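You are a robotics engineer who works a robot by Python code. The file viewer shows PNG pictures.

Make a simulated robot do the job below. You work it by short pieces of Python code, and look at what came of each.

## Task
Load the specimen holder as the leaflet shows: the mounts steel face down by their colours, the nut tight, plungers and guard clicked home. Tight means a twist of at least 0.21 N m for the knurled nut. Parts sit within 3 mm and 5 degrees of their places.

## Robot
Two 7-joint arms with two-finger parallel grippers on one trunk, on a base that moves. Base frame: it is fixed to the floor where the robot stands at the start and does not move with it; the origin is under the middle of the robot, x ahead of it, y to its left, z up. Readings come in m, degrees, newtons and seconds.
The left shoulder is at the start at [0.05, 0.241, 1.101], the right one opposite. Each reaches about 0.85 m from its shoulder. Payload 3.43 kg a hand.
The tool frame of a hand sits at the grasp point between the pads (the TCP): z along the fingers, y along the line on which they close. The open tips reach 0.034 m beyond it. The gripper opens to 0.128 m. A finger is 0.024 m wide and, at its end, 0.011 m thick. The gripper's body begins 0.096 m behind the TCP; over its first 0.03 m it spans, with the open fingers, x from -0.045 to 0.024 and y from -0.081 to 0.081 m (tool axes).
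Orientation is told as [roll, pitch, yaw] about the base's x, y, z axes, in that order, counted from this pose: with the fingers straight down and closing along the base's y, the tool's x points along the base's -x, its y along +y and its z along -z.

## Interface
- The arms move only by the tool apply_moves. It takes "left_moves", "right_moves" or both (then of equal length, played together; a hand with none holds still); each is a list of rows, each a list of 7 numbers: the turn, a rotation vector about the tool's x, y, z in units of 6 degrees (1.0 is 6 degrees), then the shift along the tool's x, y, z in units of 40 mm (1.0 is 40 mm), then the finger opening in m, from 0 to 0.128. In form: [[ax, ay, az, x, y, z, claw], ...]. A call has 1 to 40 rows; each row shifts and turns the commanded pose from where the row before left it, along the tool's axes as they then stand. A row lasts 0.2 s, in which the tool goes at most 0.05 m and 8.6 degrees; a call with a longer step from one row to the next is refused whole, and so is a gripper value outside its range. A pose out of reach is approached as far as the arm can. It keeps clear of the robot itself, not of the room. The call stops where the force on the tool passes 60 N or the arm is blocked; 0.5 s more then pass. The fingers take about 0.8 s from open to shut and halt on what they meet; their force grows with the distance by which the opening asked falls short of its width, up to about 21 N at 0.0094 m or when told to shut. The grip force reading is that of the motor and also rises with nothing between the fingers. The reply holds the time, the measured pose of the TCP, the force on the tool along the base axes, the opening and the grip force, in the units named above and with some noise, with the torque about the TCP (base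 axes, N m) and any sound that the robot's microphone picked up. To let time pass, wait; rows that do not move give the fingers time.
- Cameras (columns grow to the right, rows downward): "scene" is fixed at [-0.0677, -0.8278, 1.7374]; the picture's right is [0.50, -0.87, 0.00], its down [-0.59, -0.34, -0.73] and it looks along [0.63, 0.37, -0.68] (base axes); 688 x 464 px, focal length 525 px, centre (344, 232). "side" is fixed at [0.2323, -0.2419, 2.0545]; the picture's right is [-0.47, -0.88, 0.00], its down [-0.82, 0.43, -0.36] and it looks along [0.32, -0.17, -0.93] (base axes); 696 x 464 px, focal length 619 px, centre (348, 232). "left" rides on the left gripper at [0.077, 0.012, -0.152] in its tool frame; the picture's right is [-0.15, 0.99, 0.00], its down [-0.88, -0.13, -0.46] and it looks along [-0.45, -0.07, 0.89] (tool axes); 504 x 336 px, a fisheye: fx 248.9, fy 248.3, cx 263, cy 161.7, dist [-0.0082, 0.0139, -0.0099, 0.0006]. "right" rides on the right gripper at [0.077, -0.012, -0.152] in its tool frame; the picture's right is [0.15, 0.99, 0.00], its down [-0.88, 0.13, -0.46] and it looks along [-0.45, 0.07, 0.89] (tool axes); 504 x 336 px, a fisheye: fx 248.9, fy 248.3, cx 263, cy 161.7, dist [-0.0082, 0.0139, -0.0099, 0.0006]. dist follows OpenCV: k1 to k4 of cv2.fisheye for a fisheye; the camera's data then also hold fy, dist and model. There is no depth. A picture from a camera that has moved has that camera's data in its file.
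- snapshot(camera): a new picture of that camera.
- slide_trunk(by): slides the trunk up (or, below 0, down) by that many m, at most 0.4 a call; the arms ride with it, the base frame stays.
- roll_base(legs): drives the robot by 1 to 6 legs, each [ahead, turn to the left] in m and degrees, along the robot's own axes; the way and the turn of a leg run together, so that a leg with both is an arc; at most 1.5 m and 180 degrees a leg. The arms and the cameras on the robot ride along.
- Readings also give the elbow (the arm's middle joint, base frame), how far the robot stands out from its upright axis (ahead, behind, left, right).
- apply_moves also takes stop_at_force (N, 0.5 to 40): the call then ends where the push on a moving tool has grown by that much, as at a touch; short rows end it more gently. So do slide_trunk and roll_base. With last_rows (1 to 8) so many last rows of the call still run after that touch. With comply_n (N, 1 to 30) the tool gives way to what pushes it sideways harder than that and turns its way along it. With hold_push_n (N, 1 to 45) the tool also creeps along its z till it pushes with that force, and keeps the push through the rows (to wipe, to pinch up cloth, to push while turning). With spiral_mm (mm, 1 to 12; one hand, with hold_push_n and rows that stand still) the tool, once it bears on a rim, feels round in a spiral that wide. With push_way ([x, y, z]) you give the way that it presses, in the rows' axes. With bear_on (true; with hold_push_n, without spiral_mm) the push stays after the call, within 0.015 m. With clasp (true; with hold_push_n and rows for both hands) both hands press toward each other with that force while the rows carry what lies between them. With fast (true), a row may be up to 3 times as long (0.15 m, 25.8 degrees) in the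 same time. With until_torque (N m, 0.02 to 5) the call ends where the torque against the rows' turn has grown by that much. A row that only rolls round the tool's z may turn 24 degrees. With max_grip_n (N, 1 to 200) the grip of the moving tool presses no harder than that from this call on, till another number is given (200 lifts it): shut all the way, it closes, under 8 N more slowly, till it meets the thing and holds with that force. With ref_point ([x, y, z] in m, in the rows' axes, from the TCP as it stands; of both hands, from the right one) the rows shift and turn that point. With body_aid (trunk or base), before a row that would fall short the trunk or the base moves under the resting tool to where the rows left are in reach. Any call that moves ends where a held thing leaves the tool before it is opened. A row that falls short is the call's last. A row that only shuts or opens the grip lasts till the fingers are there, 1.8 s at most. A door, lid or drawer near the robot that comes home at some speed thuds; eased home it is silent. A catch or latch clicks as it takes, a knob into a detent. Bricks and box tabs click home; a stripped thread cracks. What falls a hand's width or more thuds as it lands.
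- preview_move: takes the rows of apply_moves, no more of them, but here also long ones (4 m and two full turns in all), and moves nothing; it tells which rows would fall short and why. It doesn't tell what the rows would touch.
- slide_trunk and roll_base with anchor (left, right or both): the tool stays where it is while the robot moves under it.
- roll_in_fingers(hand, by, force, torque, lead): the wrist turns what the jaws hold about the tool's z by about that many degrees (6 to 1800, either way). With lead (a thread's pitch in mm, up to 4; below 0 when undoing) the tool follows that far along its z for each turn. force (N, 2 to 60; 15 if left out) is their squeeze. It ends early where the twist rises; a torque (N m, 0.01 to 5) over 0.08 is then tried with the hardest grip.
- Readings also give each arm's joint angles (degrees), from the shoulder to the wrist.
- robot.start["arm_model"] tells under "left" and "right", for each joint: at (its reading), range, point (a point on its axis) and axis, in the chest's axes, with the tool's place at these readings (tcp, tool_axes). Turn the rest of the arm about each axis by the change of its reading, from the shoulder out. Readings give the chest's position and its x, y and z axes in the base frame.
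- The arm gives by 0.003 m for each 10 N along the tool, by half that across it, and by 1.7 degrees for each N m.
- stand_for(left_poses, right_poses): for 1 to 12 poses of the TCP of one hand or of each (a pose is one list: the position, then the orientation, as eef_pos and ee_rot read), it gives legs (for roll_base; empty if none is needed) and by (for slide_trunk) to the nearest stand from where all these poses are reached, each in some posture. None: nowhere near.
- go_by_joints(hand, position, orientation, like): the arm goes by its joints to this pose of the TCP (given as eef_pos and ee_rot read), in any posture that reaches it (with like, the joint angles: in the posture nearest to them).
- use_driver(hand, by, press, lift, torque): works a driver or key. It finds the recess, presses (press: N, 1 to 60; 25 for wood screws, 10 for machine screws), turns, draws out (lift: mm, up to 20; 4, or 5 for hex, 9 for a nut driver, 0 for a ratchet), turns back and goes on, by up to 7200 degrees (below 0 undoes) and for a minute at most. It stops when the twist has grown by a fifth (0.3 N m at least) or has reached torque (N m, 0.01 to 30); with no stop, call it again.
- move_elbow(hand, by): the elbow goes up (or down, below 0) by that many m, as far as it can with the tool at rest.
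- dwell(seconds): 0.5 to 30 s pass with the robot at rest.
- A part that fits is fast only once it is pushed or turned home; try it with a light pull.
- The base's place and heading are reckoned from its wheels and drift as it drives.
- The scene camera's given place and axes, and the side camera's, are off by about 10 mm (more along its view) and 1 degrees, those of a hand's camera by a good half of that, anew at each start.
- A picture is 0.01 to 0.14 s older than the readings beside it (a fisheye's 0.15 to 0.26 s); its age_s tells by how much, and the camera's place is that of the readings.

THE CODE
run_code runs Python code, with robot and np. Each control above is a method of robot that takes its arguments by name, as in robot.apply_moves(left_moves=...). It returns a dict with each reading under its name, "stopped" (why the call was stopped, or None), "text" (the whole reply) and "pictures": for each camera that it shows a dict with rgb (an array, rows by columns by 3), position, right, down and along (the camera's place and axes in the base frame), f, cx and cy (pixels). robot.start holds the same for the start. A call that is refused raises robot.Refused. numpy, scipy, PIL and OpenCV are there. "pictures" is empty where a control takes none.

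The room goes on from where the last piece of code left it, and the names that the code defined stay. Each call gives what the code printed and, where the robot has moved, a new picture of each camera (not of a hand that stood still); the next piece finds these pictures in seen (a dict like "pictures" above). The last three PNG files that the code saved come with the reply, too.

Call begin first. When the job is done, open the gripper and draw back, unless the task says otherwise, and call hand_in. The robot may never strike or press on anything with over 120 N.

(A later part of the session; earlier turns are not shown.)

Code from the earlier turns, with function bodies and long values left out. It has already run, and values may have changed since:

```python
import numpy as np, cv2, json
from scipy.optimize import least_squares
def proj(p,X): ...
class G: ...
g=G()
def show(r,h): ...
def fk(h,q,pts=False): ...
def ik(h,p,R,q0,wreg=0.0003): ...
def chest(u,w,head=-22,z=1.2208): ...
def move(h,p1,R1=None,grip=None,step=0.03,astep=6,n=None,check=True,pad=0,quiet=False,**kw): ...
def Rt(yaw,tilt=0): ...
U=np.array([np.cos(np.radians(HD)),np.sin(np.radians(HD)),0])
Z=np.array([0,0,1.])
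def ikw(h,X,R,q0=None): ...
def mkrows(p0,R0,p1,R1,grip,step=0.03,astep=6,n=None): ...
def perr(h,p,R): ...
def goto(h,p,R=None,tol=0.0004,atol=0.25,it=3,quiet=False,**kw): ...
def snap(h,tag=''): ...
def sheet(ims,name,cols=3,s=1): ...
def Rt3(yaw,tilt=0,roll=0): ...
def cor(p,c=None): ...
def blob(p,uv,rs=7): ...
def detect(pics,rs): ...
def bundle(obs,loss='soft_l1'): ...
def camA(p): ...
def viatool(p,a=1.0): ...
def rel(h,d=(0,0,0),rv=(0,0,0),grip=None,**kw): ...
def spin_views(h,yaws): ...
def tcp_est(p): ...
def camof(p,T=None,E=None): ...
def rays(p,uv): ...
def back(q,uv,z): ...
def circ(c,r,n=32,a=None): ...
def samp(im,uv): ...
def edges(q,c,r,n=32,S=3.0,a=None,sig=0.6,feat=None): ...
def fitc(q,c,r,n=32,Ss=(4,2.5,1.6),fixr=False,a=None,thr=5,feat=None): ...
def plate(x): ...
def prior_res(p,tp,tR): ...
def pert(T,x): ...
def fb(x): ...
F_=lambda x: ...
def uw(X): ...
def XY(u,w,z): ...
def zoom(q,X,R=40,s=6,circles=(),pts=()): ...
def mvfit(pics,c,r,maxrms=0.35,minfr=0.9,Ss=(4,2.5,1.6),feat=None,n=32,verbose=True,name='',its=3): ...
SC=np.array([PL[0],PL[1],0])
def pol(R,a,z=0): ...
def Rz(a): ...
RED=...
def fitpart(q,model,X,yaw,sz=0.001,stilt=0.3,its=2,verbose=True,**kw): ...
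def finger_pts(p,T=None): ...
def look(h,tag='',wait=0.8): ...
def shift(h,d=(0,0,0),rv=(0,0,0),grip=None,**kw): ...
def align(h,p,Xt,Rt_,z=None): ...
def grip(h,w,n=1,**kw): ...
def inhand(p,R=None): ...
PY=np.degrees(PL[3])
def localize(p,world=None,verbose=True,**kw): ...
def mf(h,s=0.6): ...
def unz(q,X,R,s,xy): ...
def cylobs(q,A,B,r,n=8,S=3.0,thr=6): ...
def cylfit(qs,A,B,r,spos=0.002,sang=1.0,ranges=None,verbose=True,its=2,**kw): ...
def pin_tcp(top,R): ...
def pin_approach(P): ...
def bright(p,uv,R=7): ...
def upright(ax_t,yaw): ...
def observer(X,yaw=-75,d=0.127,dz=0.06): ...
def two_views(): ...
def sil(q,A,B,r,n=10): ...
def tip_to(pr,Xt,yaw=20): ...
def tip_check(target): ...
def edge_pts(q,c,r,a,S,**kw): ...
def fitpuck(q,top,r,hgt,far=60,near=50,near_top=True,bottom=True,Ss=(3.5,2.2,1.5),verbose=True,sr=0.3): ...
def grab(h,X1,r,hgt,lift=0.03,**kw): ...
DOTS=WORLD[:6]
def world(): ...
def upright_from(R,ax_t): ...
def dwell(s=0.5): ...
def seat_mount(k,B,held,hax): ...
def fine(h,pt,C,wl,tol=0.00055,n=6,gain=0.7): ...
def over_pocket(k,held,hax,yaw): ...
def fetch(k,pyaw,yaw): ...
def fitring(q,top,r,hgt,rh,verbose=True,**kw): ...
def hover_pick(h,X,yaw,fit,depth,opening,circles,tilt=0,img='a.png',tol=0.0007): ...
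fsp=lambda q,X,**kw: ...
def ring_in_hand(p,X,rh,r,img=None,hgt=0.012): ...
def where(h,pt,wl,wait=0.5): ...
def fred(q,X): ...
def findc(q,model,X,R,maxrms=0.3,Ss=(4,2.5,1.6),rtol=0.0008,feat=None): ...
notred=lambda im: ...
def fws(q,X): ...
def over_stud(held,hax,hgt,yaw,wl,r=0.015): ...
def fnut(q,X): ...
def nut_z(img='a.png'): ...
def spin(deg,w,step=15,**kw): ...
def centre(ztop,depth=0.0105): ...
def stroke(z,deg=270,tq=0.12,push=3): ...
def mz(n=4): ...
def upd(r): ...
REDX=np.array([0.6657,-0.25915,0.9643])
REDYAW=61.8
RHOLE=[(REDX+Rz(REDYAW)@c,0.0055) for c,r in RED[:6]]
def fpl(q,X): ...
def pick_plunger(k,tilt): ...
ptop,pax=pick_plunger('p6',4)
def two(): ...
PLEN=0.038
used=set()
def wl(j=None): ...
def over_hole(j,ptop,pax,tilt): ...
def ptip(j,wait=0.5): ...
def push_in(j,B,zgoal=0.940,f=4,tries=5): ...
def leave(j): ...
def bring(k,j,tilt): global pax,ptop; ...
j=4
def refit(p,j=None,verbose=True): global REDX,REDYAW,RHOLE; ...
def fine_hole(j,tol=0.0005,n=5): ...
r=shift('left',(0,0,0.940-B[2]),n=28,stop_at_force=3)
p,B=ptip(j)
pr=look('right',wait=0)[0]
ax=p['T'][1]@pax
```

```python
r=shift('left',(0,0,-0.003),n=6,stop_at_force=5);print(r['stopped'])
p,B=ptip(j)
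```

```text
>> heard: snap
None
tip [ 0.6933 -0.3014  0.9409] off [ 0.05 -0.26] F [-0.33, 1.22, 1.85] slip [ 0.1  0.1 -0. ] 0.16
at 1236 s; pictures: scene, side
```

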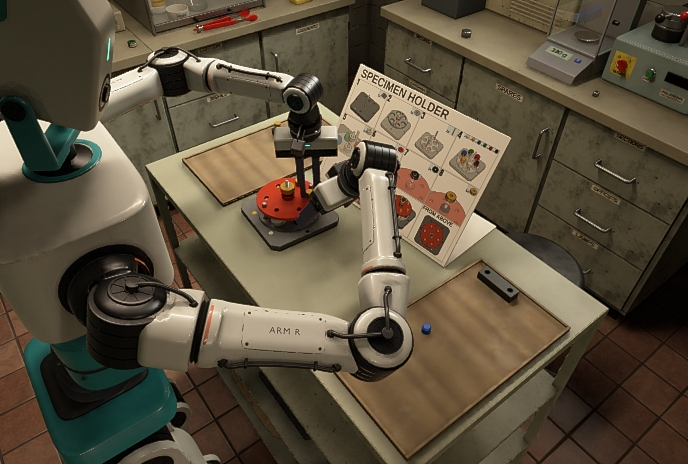

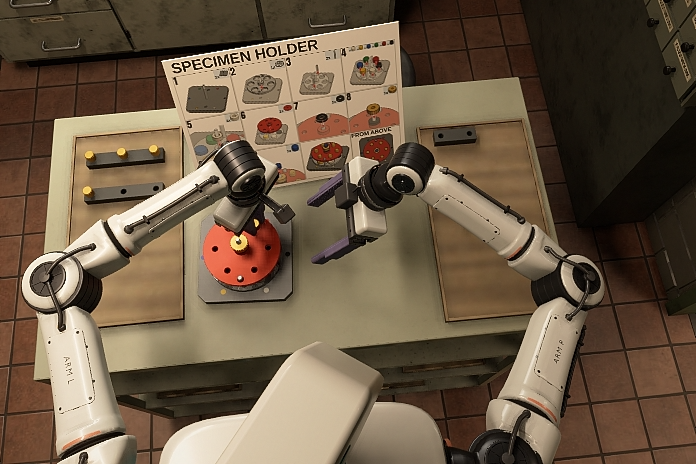

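```python
shift('left',(0,0,-0.0007),check=False);p,B=ptip(j)
leave(j)
j=1
p,B=bring('p4',j,7)
p,B=fine_hole(j)
```

```text
tip [ 0.6933 -0.3016  0.9406] off [ 0.06 -0.43] F [-0.33, 3.08, 4.32] slip [ 0.2  0.1 -0. ] 0.16
released [ 0.04  0.15 -0.14]
   top [ 0.9306 -0.045   0.9511] 8.28 0.11 1.0
align [  1.62   1.15 -20.7 ] [-0.07  0.29  0.01]
   top [ 0.9303 -0.0441  0.9511] 8.19 0.13 1.0
left over [-1.59 -1.28 -0.74]
   top [ 0.9304 -0.0445  0.9511] 8.23 0.11 1.0
left over [ 0.21  0.3  -0.79]
gripped [0.29 0.35 0.29] 0.0178
   top [ 0.9302 -0.0451  0.9511] 8.41 0.15 1.0
top in hand [ 0.     -0.0003  0.024 ]
None [ 0.28 -0.12 -0.41] 0.0178
align [  0.51   3.22 -31.02] [-0.2  -0.17  0.2 ]
align [ -0.53  -0.91 -26.4 ] [ 0.25  0.14 -0.31]
loc [ 0.6356 -0.2181  1.0315] [-0.41 -6.88 31.68] d mm [-0.73  0.03 -0.99] n [2, 3, 4, 7, 8] px 0.14
point [ 0.6383 -0.2171  0.9697] off [-0.08 -0.28 -0.  ]
lean deg [ 0.09 -0.22]
red [0.72 0.08] 0.9645 yaw off -0.67 n 2 px 0.02
tip [ 0.6385 -0.2172  0.97  ] to go [ 0.45 -0.3 ]
red [0.66 0.  ] 0.9645 yaw off -0.8 n 2 px 0.02
tip [ 0.6389 -0.2181  0.9697] to go [0.03 0.63]
red [0.61 0.18] 0.9644 yaw off -0.59 n 2 px 0.02
tip [ 0.6385 -0.2171  0.9691] to go [ 0.25 -0.3 ]
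lean deg [ 0.14 -0.25]
at 1269 s; pictures: scene, left, side, b.png, a.png
```

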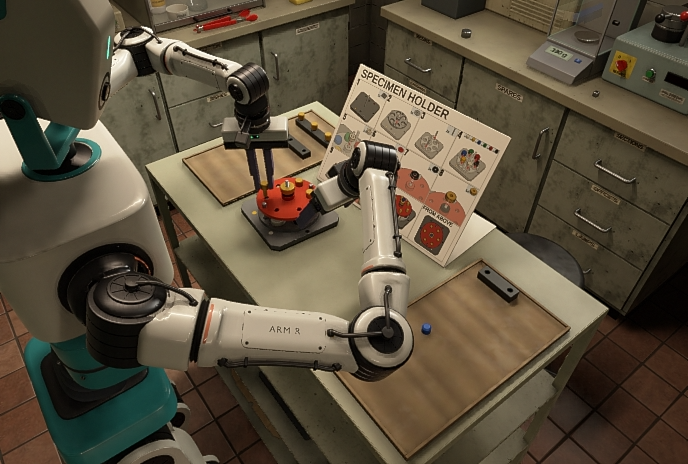

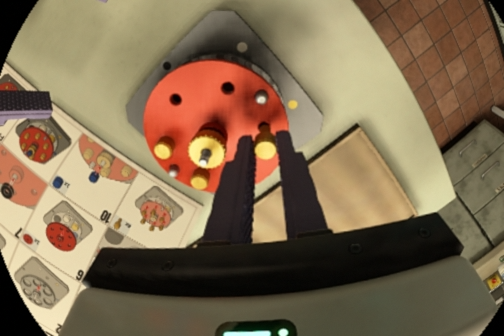

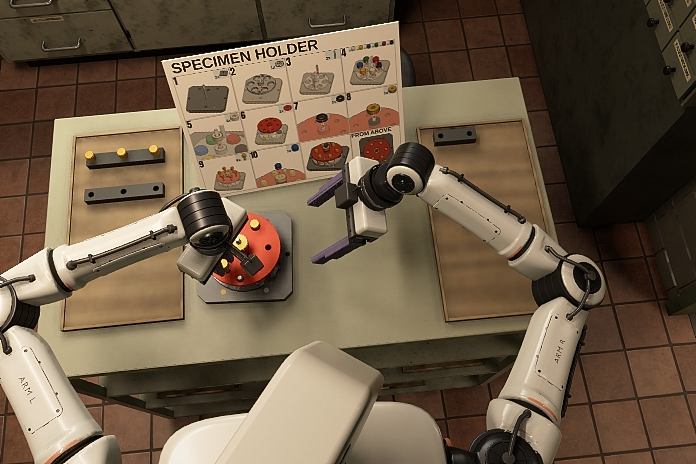

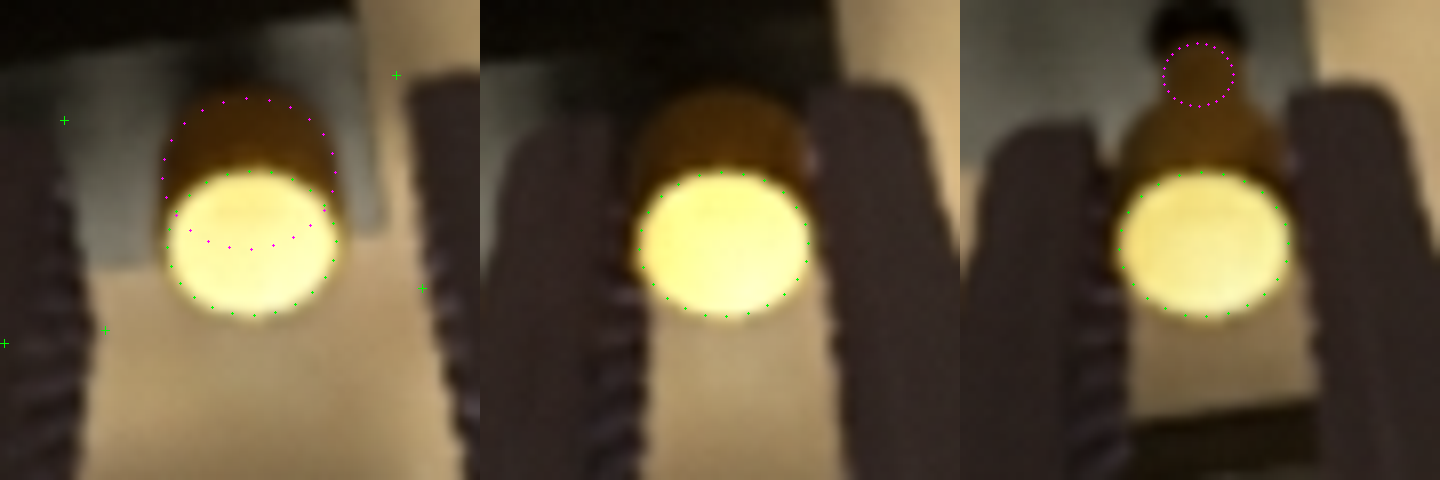

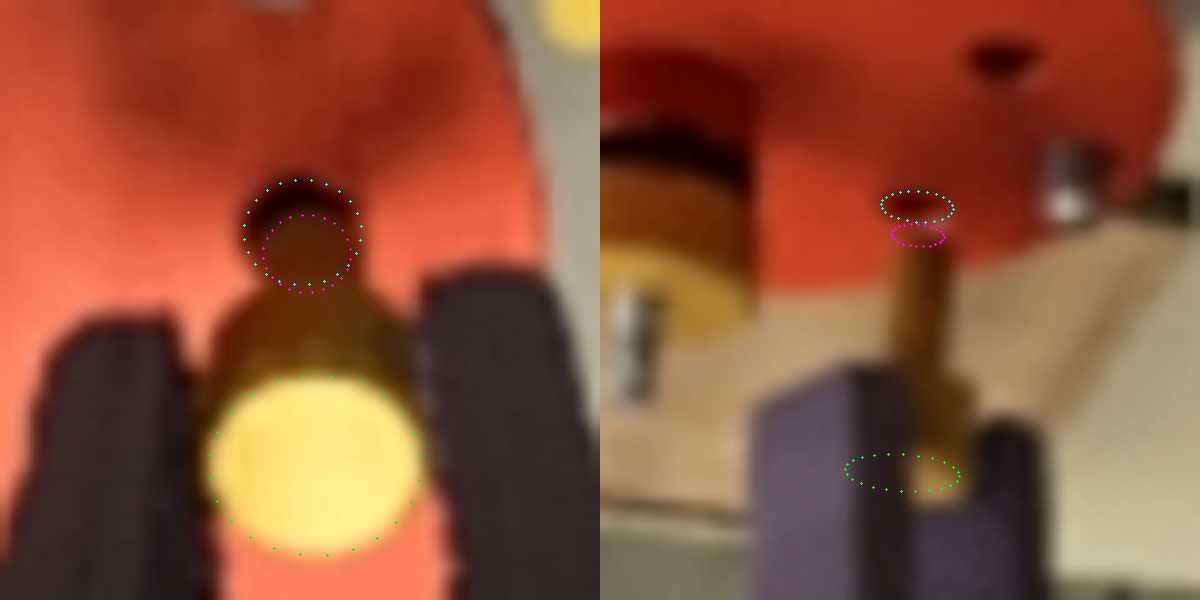

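```python
r=shift('left',(0,0,0.940-B[2]),n=28,stop_at_force=4);print(r['stopped'])
p,B=ptip(j)
pr=look('right',wait=0)[0];localize(pr,DOTS,verbose=False);ax=p['T'][1]@pax
sheet([zoom(camof(x),B+0.022*Z,30,10,circles=[(B-PLEN*ax,0.0083),RHOLE[j]]) for x in (p,pr)],'a.png',2)
```

```text
>> heard: snap
None
tip [ 0.6394 -0.2172  0.9403] off [0.67 0.17] F [1.66, -1.89, -0.09] slip [ 0.2  0.  -0. ] 0.15
at 1276 s; pictures: scene, left, side, a.png
```

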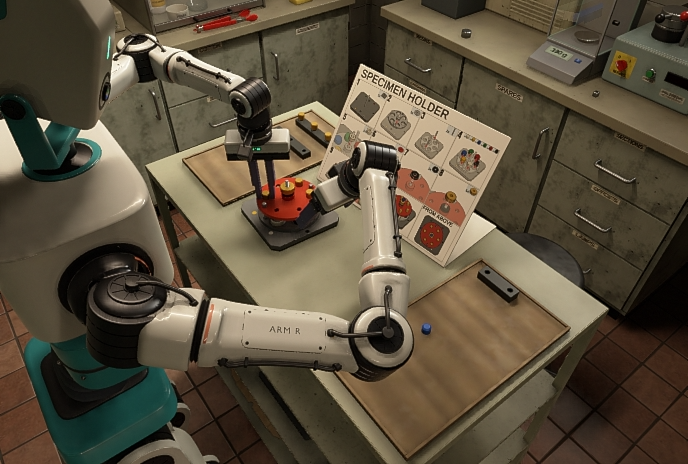

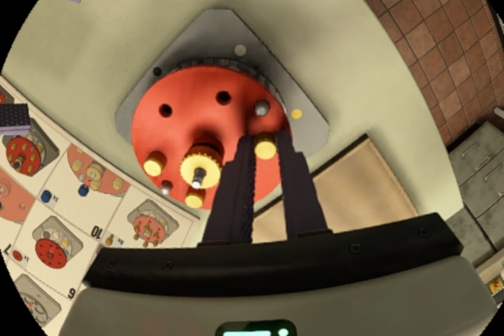

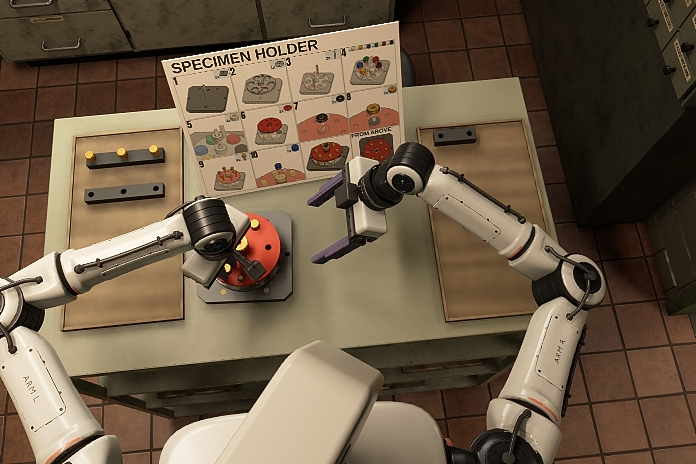

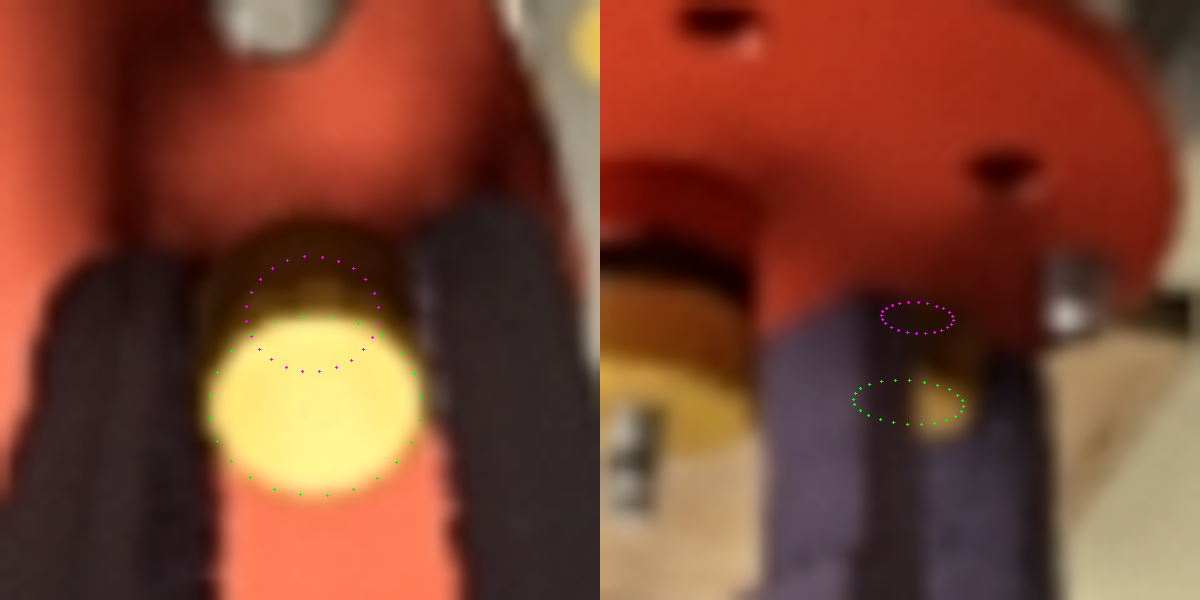

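```python
def seat(j):
    F=np.array(g.last['left_mean force'])*[1,1,0]
    if np.linalg.norm(F)>0.8: shift('left',F/np.linalg.norm(F)*min(0.0007,0.0002+np.linalg.norm(F)*0.00015),check=False)
    for i in range(3):
        shift('left',(0,0,-0.0007),check=False);p,B=ptip(j)
        if g.last['left_mean force'][2]>3: break
    return p,B
p,B=seat(j)
leave(j)
j=2
p,B=bring('p3',j,18)
p,B=fine_hole(j)
```

```text
tip [ 0.6394 -0.2172  0.9403] off [0.65 0.25] F [-0.28, 0.22, 2.38] slip [ 0.1  0.1 -0. ] 0.16
tip [ 0.6393 -0.2172  0.9403] off [0.61 0.25] F [1.46, -1.72, 2.34] slip [ 0.1  0.1 -0. ] 0.16
tip [ 0.6393 -0.2172  0.9402] off [0.59 0.26] F [0.68, -0.24, 4.81] slip [ 0.1  0.1 -0. ] 0.16
released [ 0.04  0.35 -0.24]
   top [ 0.9539 -0.1959  0.9511] 8.3 0.17 1.0
align [ -2.07  -0.45 -16.42] [ 0.04 -0.11  0.22]
   top [ 0.953  -0.1952  0.9511] 8.38 0.23 1.0
left over [ 0.93 -1.6  -2.46]
   top [ 0.9525 -0.1958  0.9511] 8.27 0.17 1.0
left over [-0.49  0.41  0.78]
gripped [0.32 0.01 0.47] 0.0178
   top [ 0.9523 -0.1961  0.9511] 8.43 0.22 1.0
top in hand [ 0.001  -0.0003  0.0237]
None [ 0.23 -0.01 -0.6 ] 0.0178
align [ -0.64   1.87 -36.21] [ 0.15 -0.14 -0.23]
align [ -0.91  -0.71 -25.03] [-0.23  0.18 -0.26]
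loc [ 0.6159 -0.2553  1.0308] [  0.22 -17.94 -88.59] d mm [ 0.49  0.34 -0.18] n [1, 2, 3, 6] px 0.1
point [ 0.616  -0.2616  0.9699] off [-0.18 -0.36 -0.  ]
lean deg [0.23 0.01]
red [0.16 0.23] 0.9644 yaw off -0.72 n 1 px 0.01
tip [ 0.616  -0.2618  0.9697] to go [-0.6  -0.04]
red [0.17 0.36] 0.9644 yaw off -0.71 n 1 px 0.01
tip [ 0.6152 -0.2624  0.9691] to go [0.18 0.73]
red [0.21 0.35] 0.9644 yaw off -0.8 n 1 px 0.01
tip [ 0.6161 -0.2618  0.9691] to go [-0.67  0.19]
red [0.14 0.27] 0.9644 yaw off -0.83 n 1 px 0.01
tip [ 0.6152 -0.2624  0.9689] to go [0.19 0.73]
red [0.21 0.39] 0.9644 yaw off -0.86 n 1 px 0.02
tip [ 0.6157 -0.261   0.969 ] to go [-0.23 -0.53]
lean deg [0.2  0.05]
at 1314 s; pictures: scene, left, side, b.png, a.png
```

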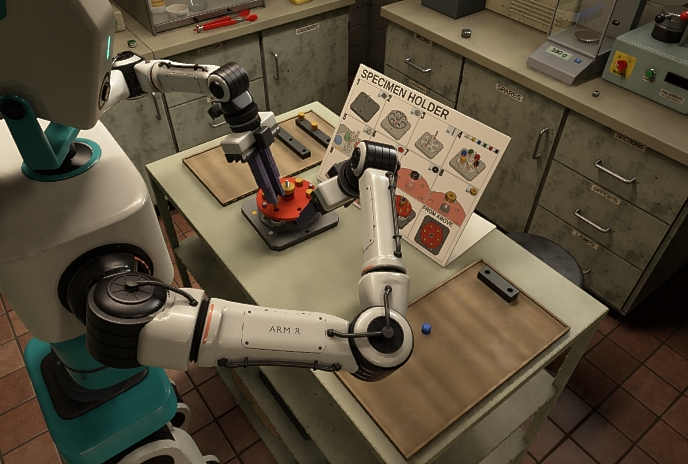

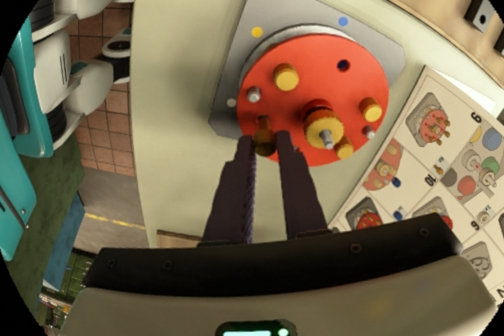

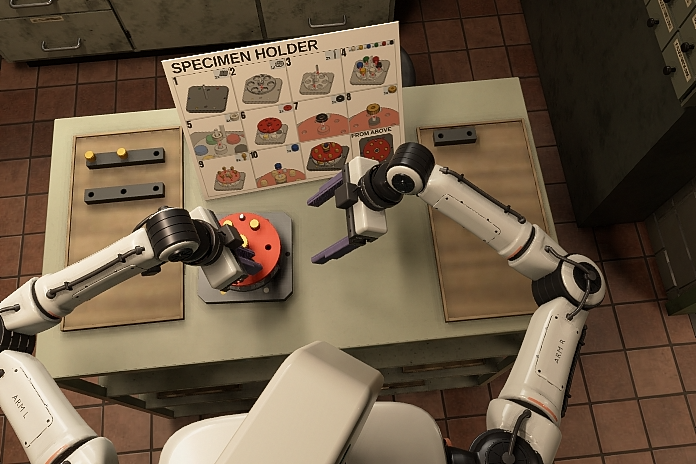

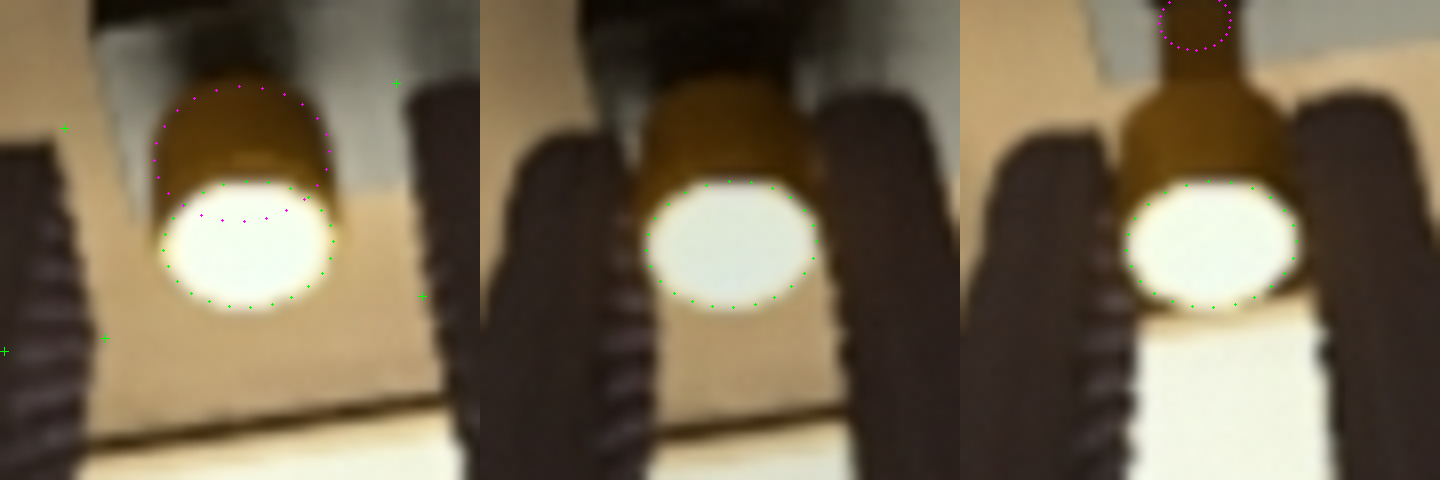

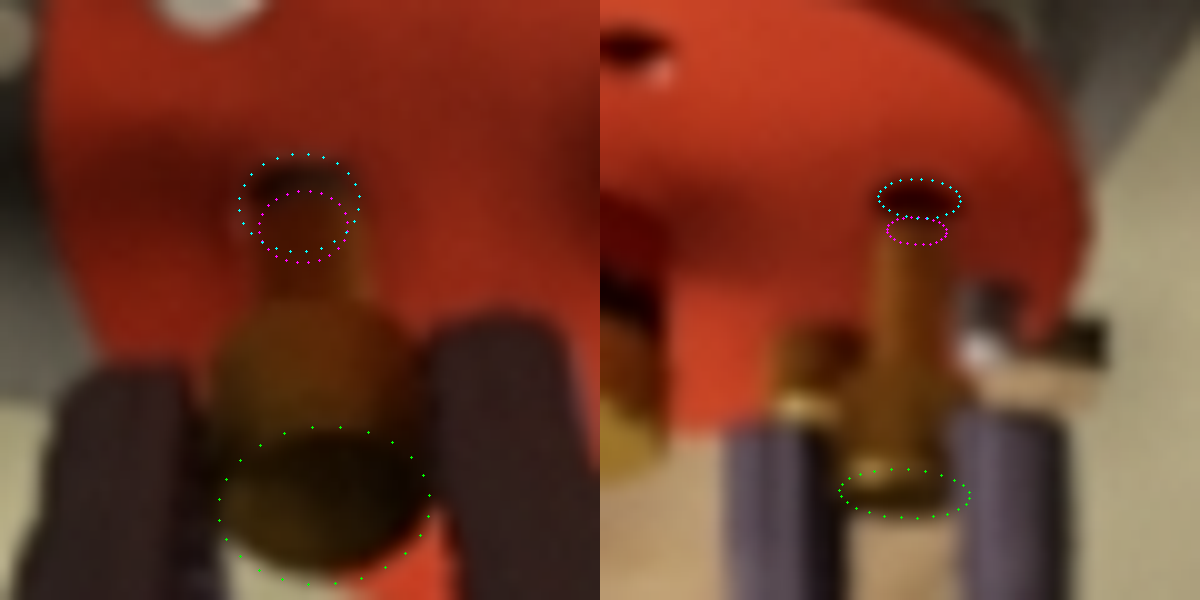

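```python
r=shift('left',(0,0,0.940-B[2]),n=28,stop_at_force=4);print(r['stopped'])
p,B=ptip(j)
pr=look('right',wait=0)[0];localize(pr,DOTS,verbose=False);ax=p['T'][1]@pax
sheet([zoom(camof(x),B+0.022*Z,30,10,circles=[(B-PLEN*ax,0.0083),RHOLE[j]]) for x in (p,pr)],'a.png',2)
```

```text
>> heard: snap
None
tip [ 0.6153 -0.2621  0.9413] off [-0.14 -0.53] F [0.78, -2.25, 2.52] slip [ 0.1  0.1 -0. ] 0.11
at 1320 s; pictures: scene, left, side, a.png
```

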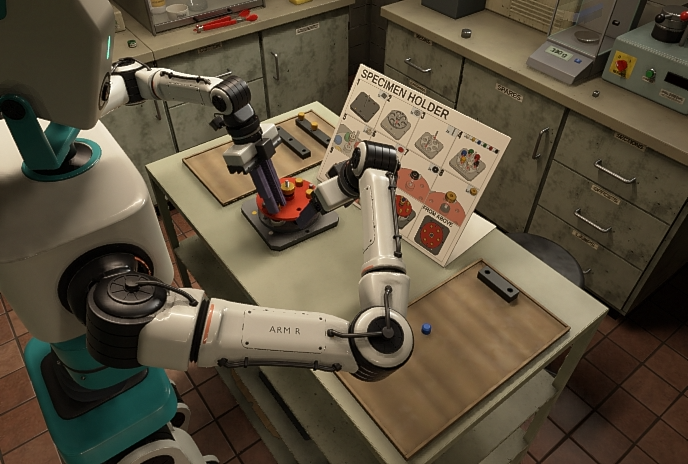

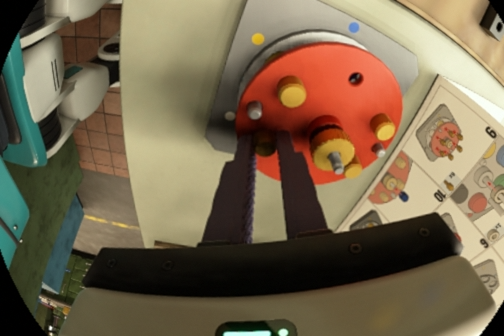

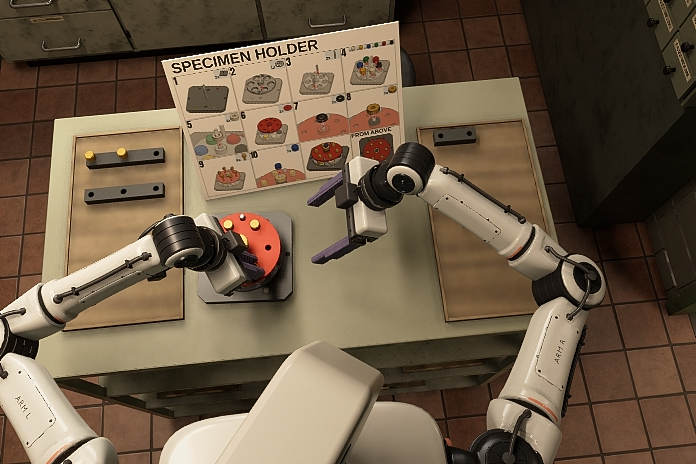

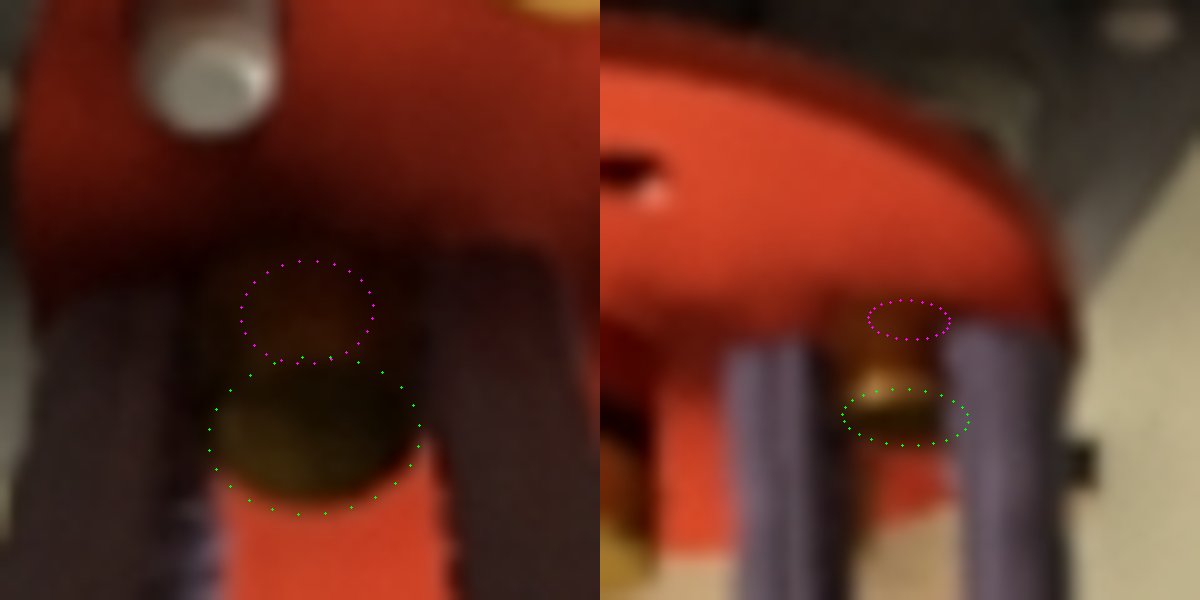

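```python
p,B=seat(j)
leave(j)
j=3
p,B=bring('p2',j,20)
p,B=fine_hole(j,tol=0.0006,n=4)
```

```text
tip [ 0.6153 -0.2618  0.9412] off [-0.13 -0.26] F [0.87, -0.32, 4.74] slip [ 0.1  0.1 -0. ] 0.12
released [-0.25  0.13  0.29]
   top [ 0.9802 -0.1352  0.9511] 8.26 0.14 1.0
align [  1.37  -0.64 -16.97] [0.11 0.17 0.15]
   top [ 0.9789 -0.1351  0.9511] 8.24 0.22 1.0
left over [-0.55  1.39 -1.35]
   top [ 0.9792 -0.1355  0.9511] 8.41 0.23 1.0
left over [ 0.05  0.15 -0.51]
gripped [ 0.1  -0.01  0.45] 0.0178
   top [ 0.9788 -0.1352  0.9511] 8.5 0.25 0.96875
top in hand [ 0.0013 -0.0001  0.025 ]
None [ 0.11  0.06 -0.78] 0.0178
align [ -2.51   2.31 -30.96] [-0.06 -0.05 -0.18]
align [  0.52   0.12 -26.7 ] [ 0.    0.03 -0.1 ]
loc [ 0.6362 -0.3004  1.0301] [  0.32 -19.83 -28.2 ] d mm [ 0.37 -0.33 -0.27] n [2, 3, 4] px 0.05
point [ 0.6426 -0.3038  0.9682] off [-0.2  -0.01 -0.  ]
lean deg [0.01 0.02]
no holes seen
tip [ 0.6427 -0.3037  0.9682] to go [-0.29 -0.07]
lean deg [0.01 0.02]
at 1351 s; pictures: scene, left, side, b.png, a.png
```

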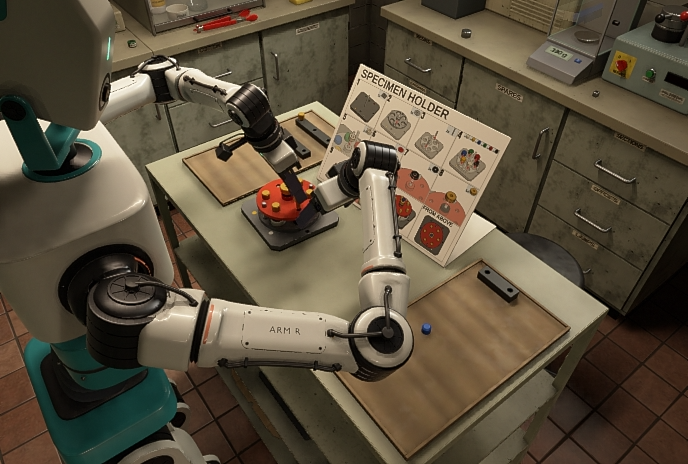

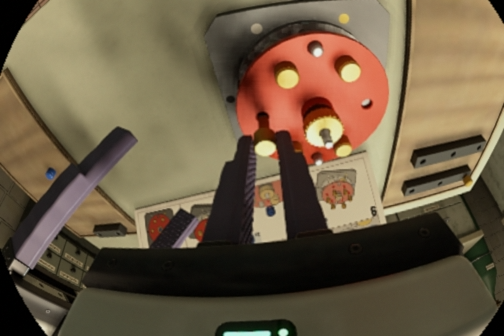

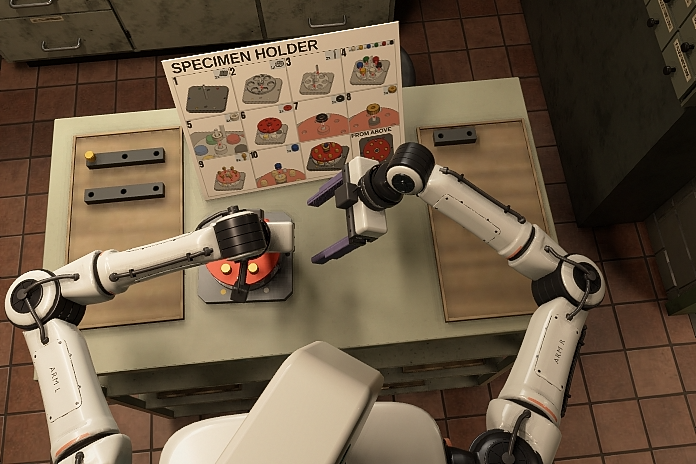

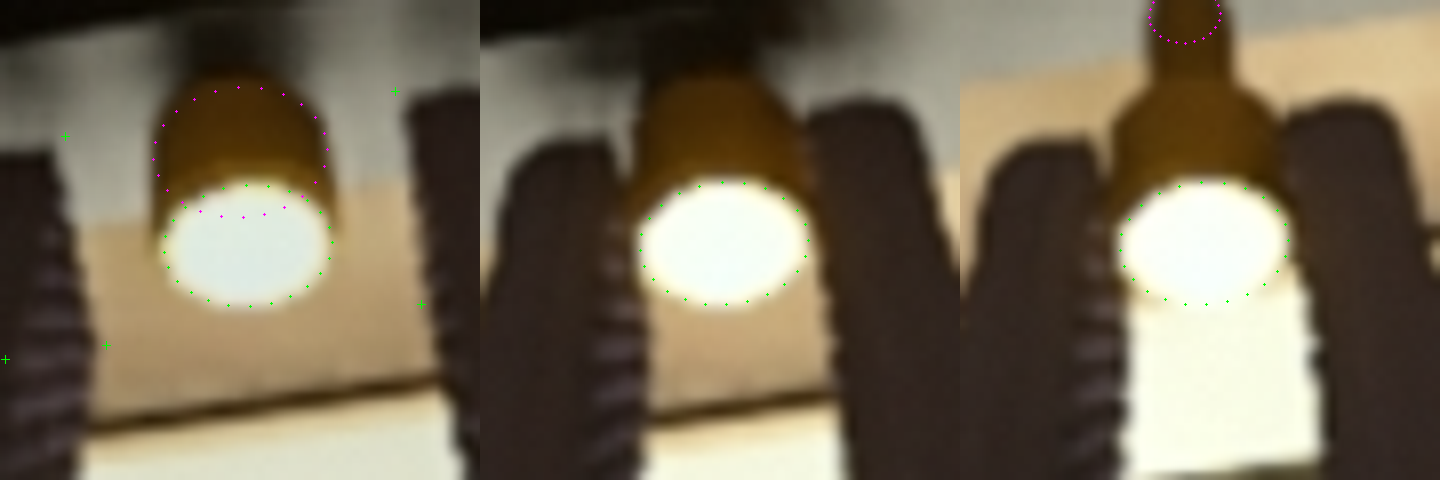

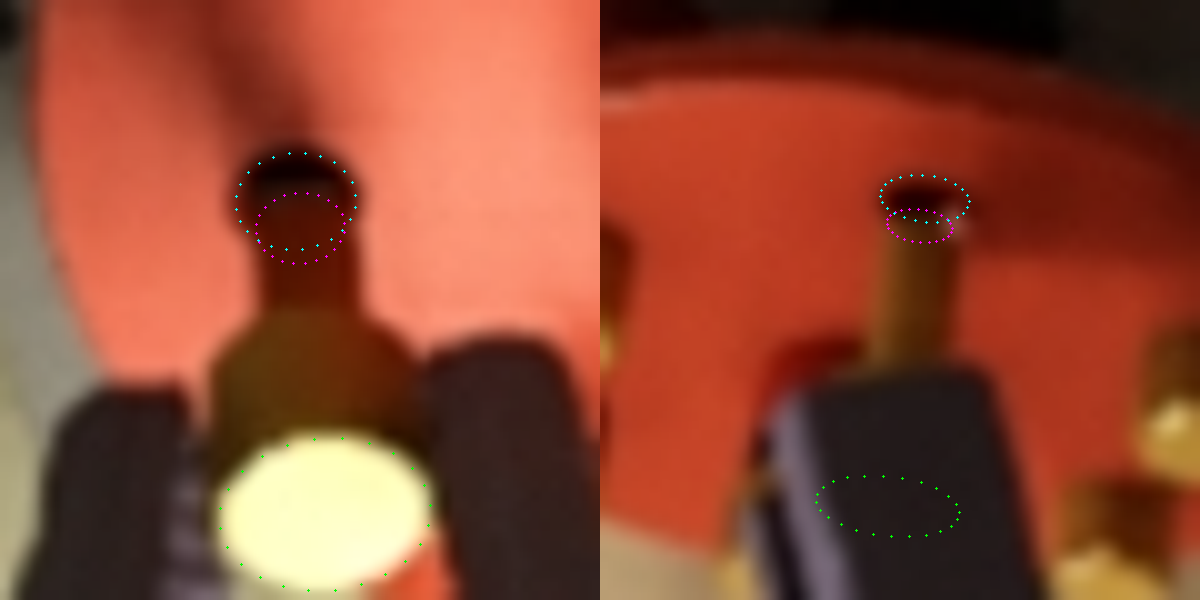

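```python
shift('left',-0.0003*U,check=False)
r=shift('left',(0,0,0.940-B[2]),n=28,stop_at_force=4);print(r['stopped'])
p,B=ptip(j)
pr=look('right',wait=0)[0];localize(pr,DOTS,verbose=False);ax=p['T'][1]@pax
sheet([zoom(camof(x),B+0.022*Z,30,10,circles=[(B-PLEN*ax,0.0083),RHOLE[j]]) for x in (p,pr)],'a.png',2)
```

```text
None
tip [ 0.643  -0.3038  0.9428] off [ 0.55 -0.03] F [-2.01, -1.29, 0.0] slip [ 0.1 -0.1 -0. ] 0.17
at 1358 s; pictures: scene, left, side, a.png
```

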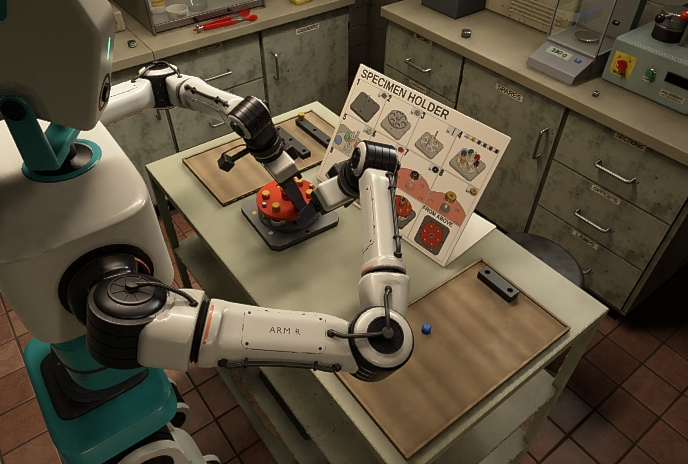

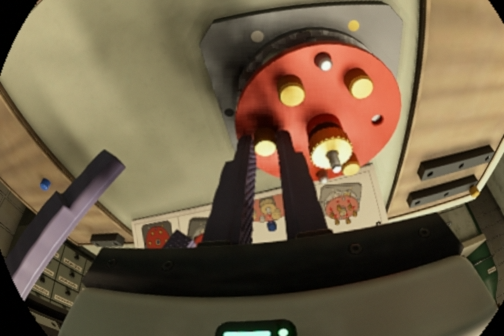

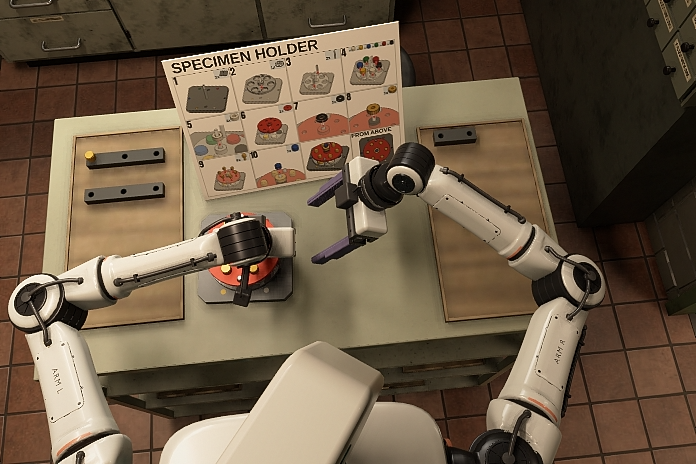

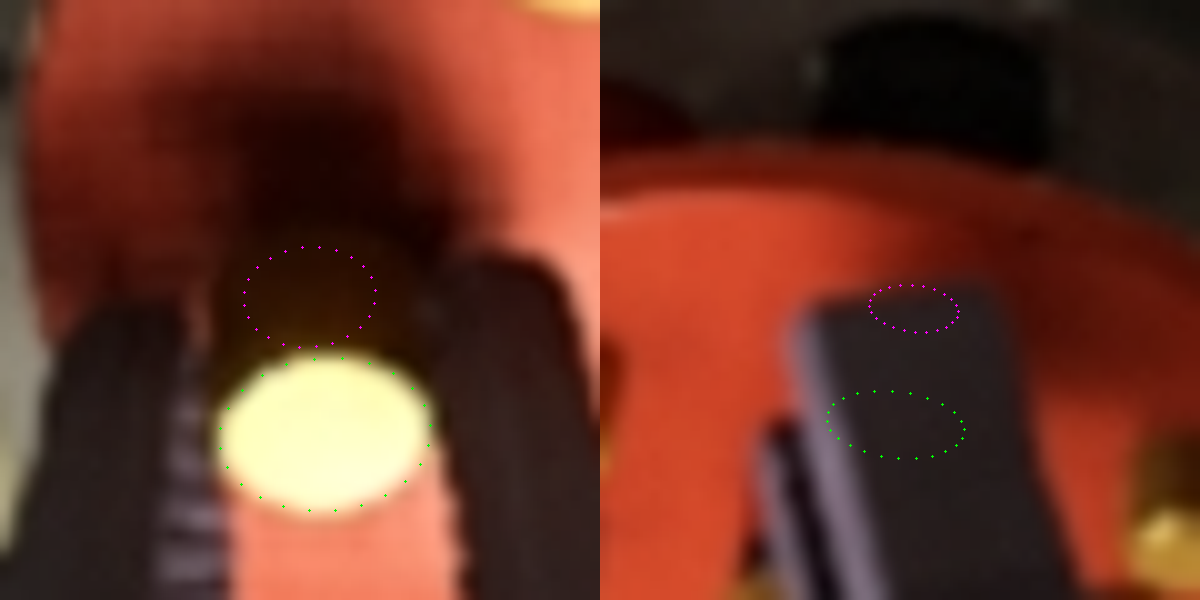

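```python
F=np.array(g.last['left_mean force'])*[1,1,0]
shift('left',F/np.linalg.norm(F)*0.0005,check=False);print(mf('left'))
r=shift('left',(0,0,-0.0035),n=7,stop_at_force=5);print(r['stopped'])
p,B=ptip(j)
```

```text
[-0.58 -1.06 -0.09]
   >> heard: snap
stopped in row 7 (left hand): the force on the tool changed by as much as was asked; the commanded pose now lies on the row's line, as far along as the tool got
tip [ 0.6427 -0.3041  0.9416] off [ 0.26 -0.31] F [-0.08, 0.79, -0.07] slip [ 0.  0. -0.] 0.2
at 1361 s; pictures: scene, side
```

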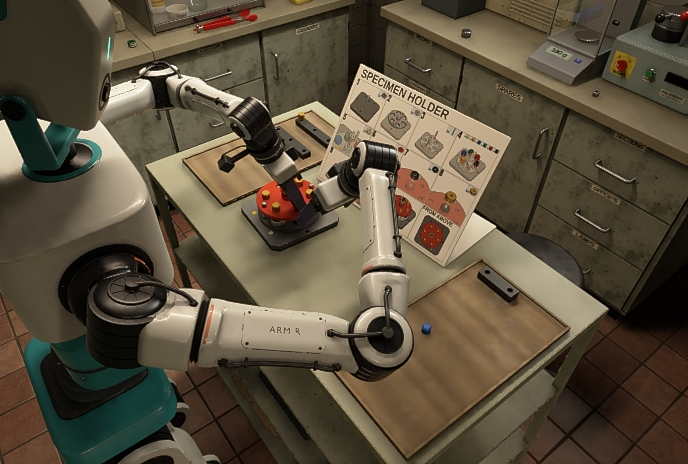

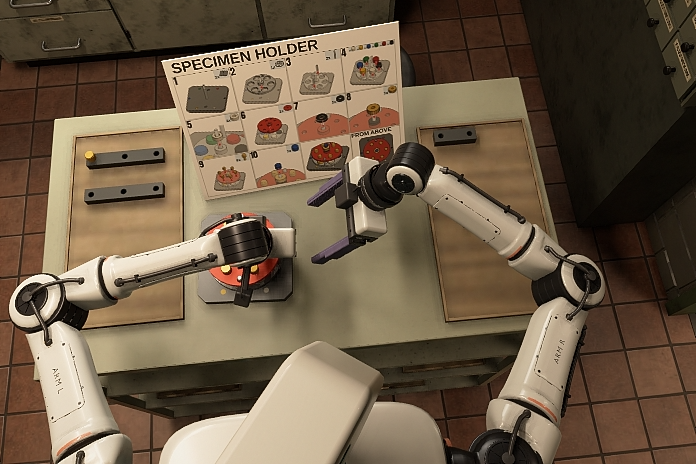

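```python
p,B=seat(j)
leave(j)
j=0
p,B=bring('p1',j,24)
p,B=fine_hole(j,tol=0.0006,n=4)
```

```text
tip [ 0.6427 -0.3041  0.9416] off [ 0.28 -0.31] F [0.15, 0.32, 1.01] slip [ 0. -0. -0.] 0.18
tip [ 0.6427 -0.3041  0.9415] off [ 0.26 -0.32] F [0.27, 0.43, 2.49] slip [ 0.  0. -0.] 0.17
tip [ 0.6427 -0.3041  0.9415] off [ 0.3  -0.34] F [0.36, 0.51, 4.42] slip [ 0.  0. -0.] 0.18
released [-0.6   0.28 -0.02]
   top [ 1.0039 -0.0756  0.9511] 8.3 0.19 1.0
align [ -0.36  -0.89 -16.16] [ 0.17 -0.38  0.17]
   top [ 1.0034 -0.0751  0.9511] 8.4 0.22 1.0
left over [ 0.19  1.17 -1.72]
   top [ 1.0042 -0.0756  0.9511] 8.36 0.28 1.0
left over [0.34 0.38 0.1 ]
gripped [-0.13  0.58 -0.03] 0.0178
   top [ 1.0045 -0.0761  0.9511] 8.61 0.29 1.0
top in hand [ 0.0003 -0.0003  0.0263]
None [-0.02  0.14 -0.55] 0.0178
align [  0.64  -0.74 -33.02] [ 0.07  0.34 -0.13]
align [  0.51  -0.63 -26.69] [-0.13 -0.31  0.38]
loc [ 0.6785 -0.21    1.0307] [ -0.12 -24.23 -27.97] d mm [0.45 0.45 0.18] n [1, 2, 3] px 0.07
point [ 0.6875 -0.2154  0.9686] off [ 1.03  0.57 -0.  ]
point [ 0.6876 -0.2154  0.9686] off [ 0.94  0.6  -0.  ]
point [ 0.6886 -0.2149  0.9684] off [-0.03  0.04 -0.  ]
lean deg [-0.07 -0.23]
no holes seen
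tip [ 0.6886 -0.2149  0.9685] to go [-0.04  0.06]
lean deg [-0.07 -0.24]
at 1395 s; pictures: scene, left, side, b.png, a.png
```

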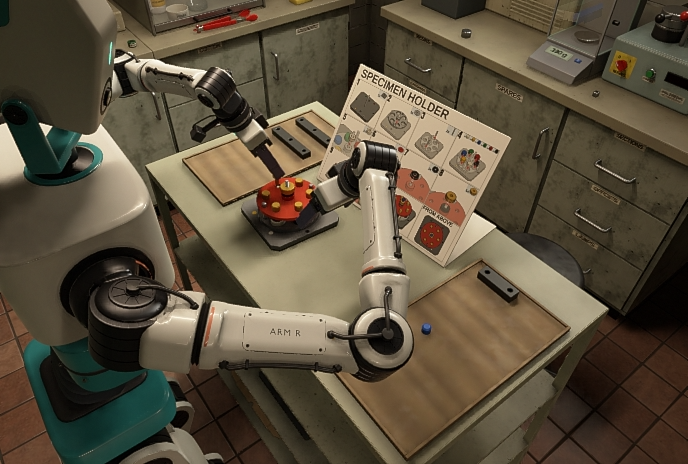

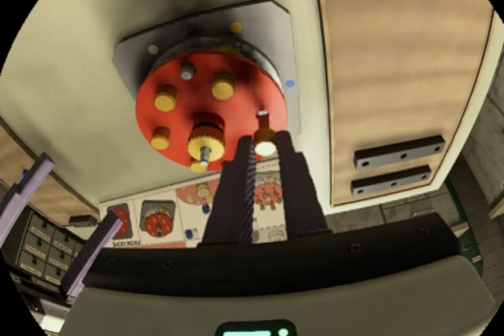

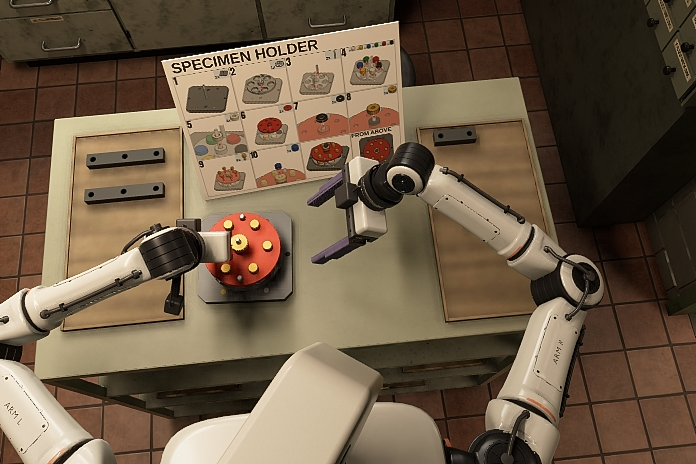

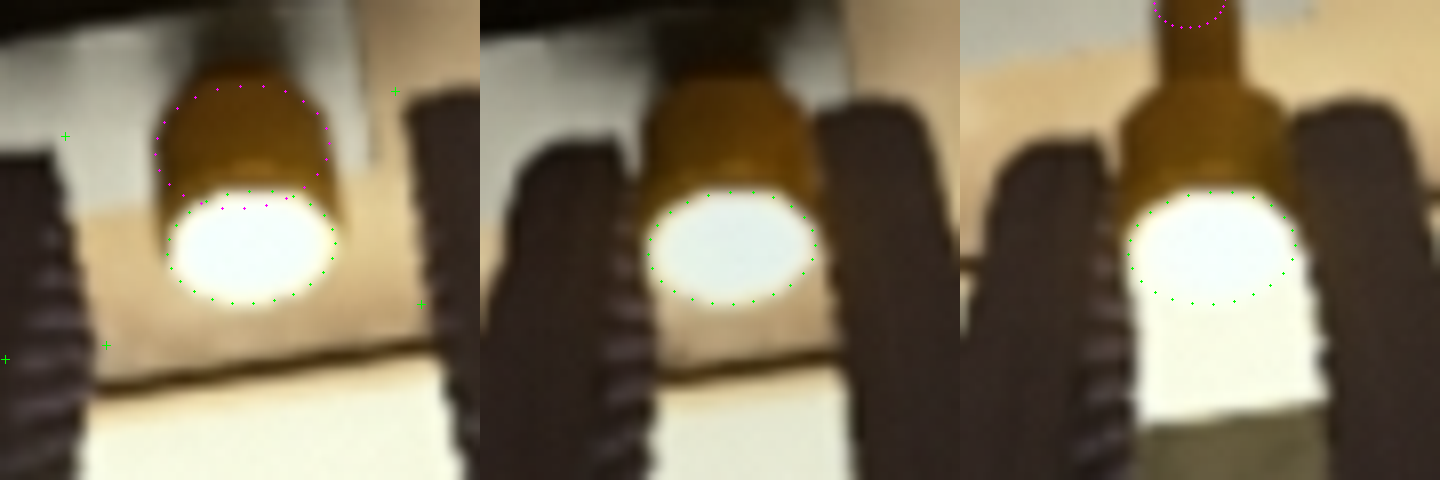

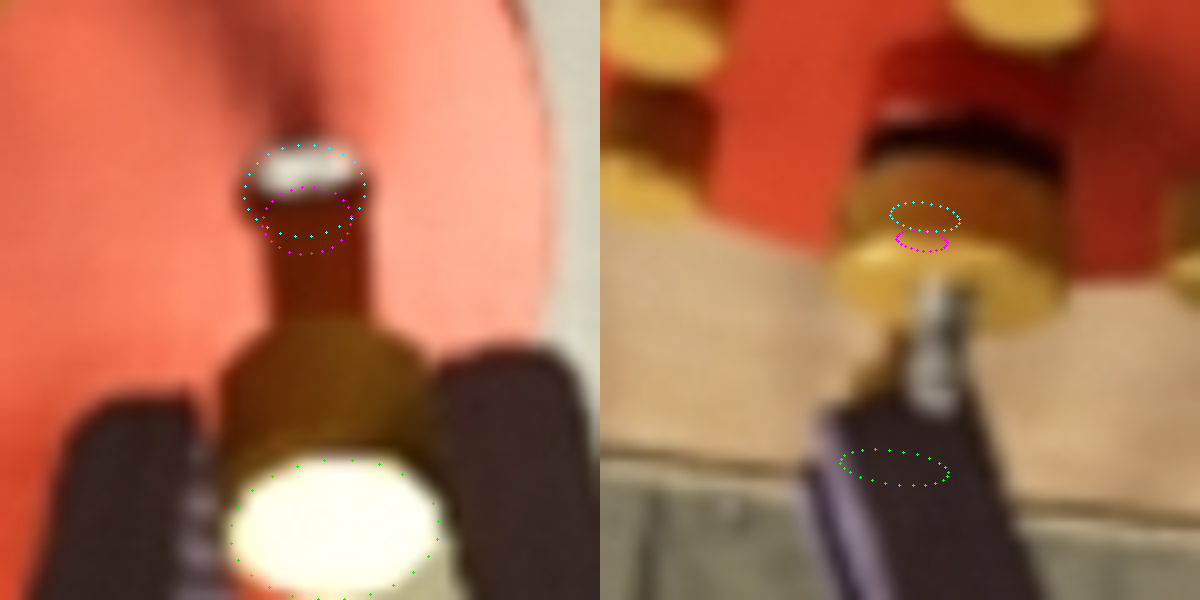

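```python
shift('left',-0.0004*p['T'][1][:,1]*[1,1,0]-0.0002*U,check=False)
r=shift('left',(0,0,0.940-B[2]),n=28,stop_at_force=4);print(r['stopped'])
p,B=ptip(j)
pr=look('right',wait=0)[0];localize(pr,DOTS,verbose=False);ax=p['T'][1]@pax
sheet([zoom(camof(x),B+0.022*Z,30,10,circles=[(B-PLEN*ax,0.0083),RHOLE[j]]) for x in (p,pr)],'a.png',2)
```

```text
>> heard: snap
None
tip [ 0.6892 -0.216   0.9413] off [ 0.67 -1.15] F [-0.84, 0.05, 0.47] slip [ 0.  0. -0.] 0.21
at 1402 s; pictures: scene, left, side, a.png
```

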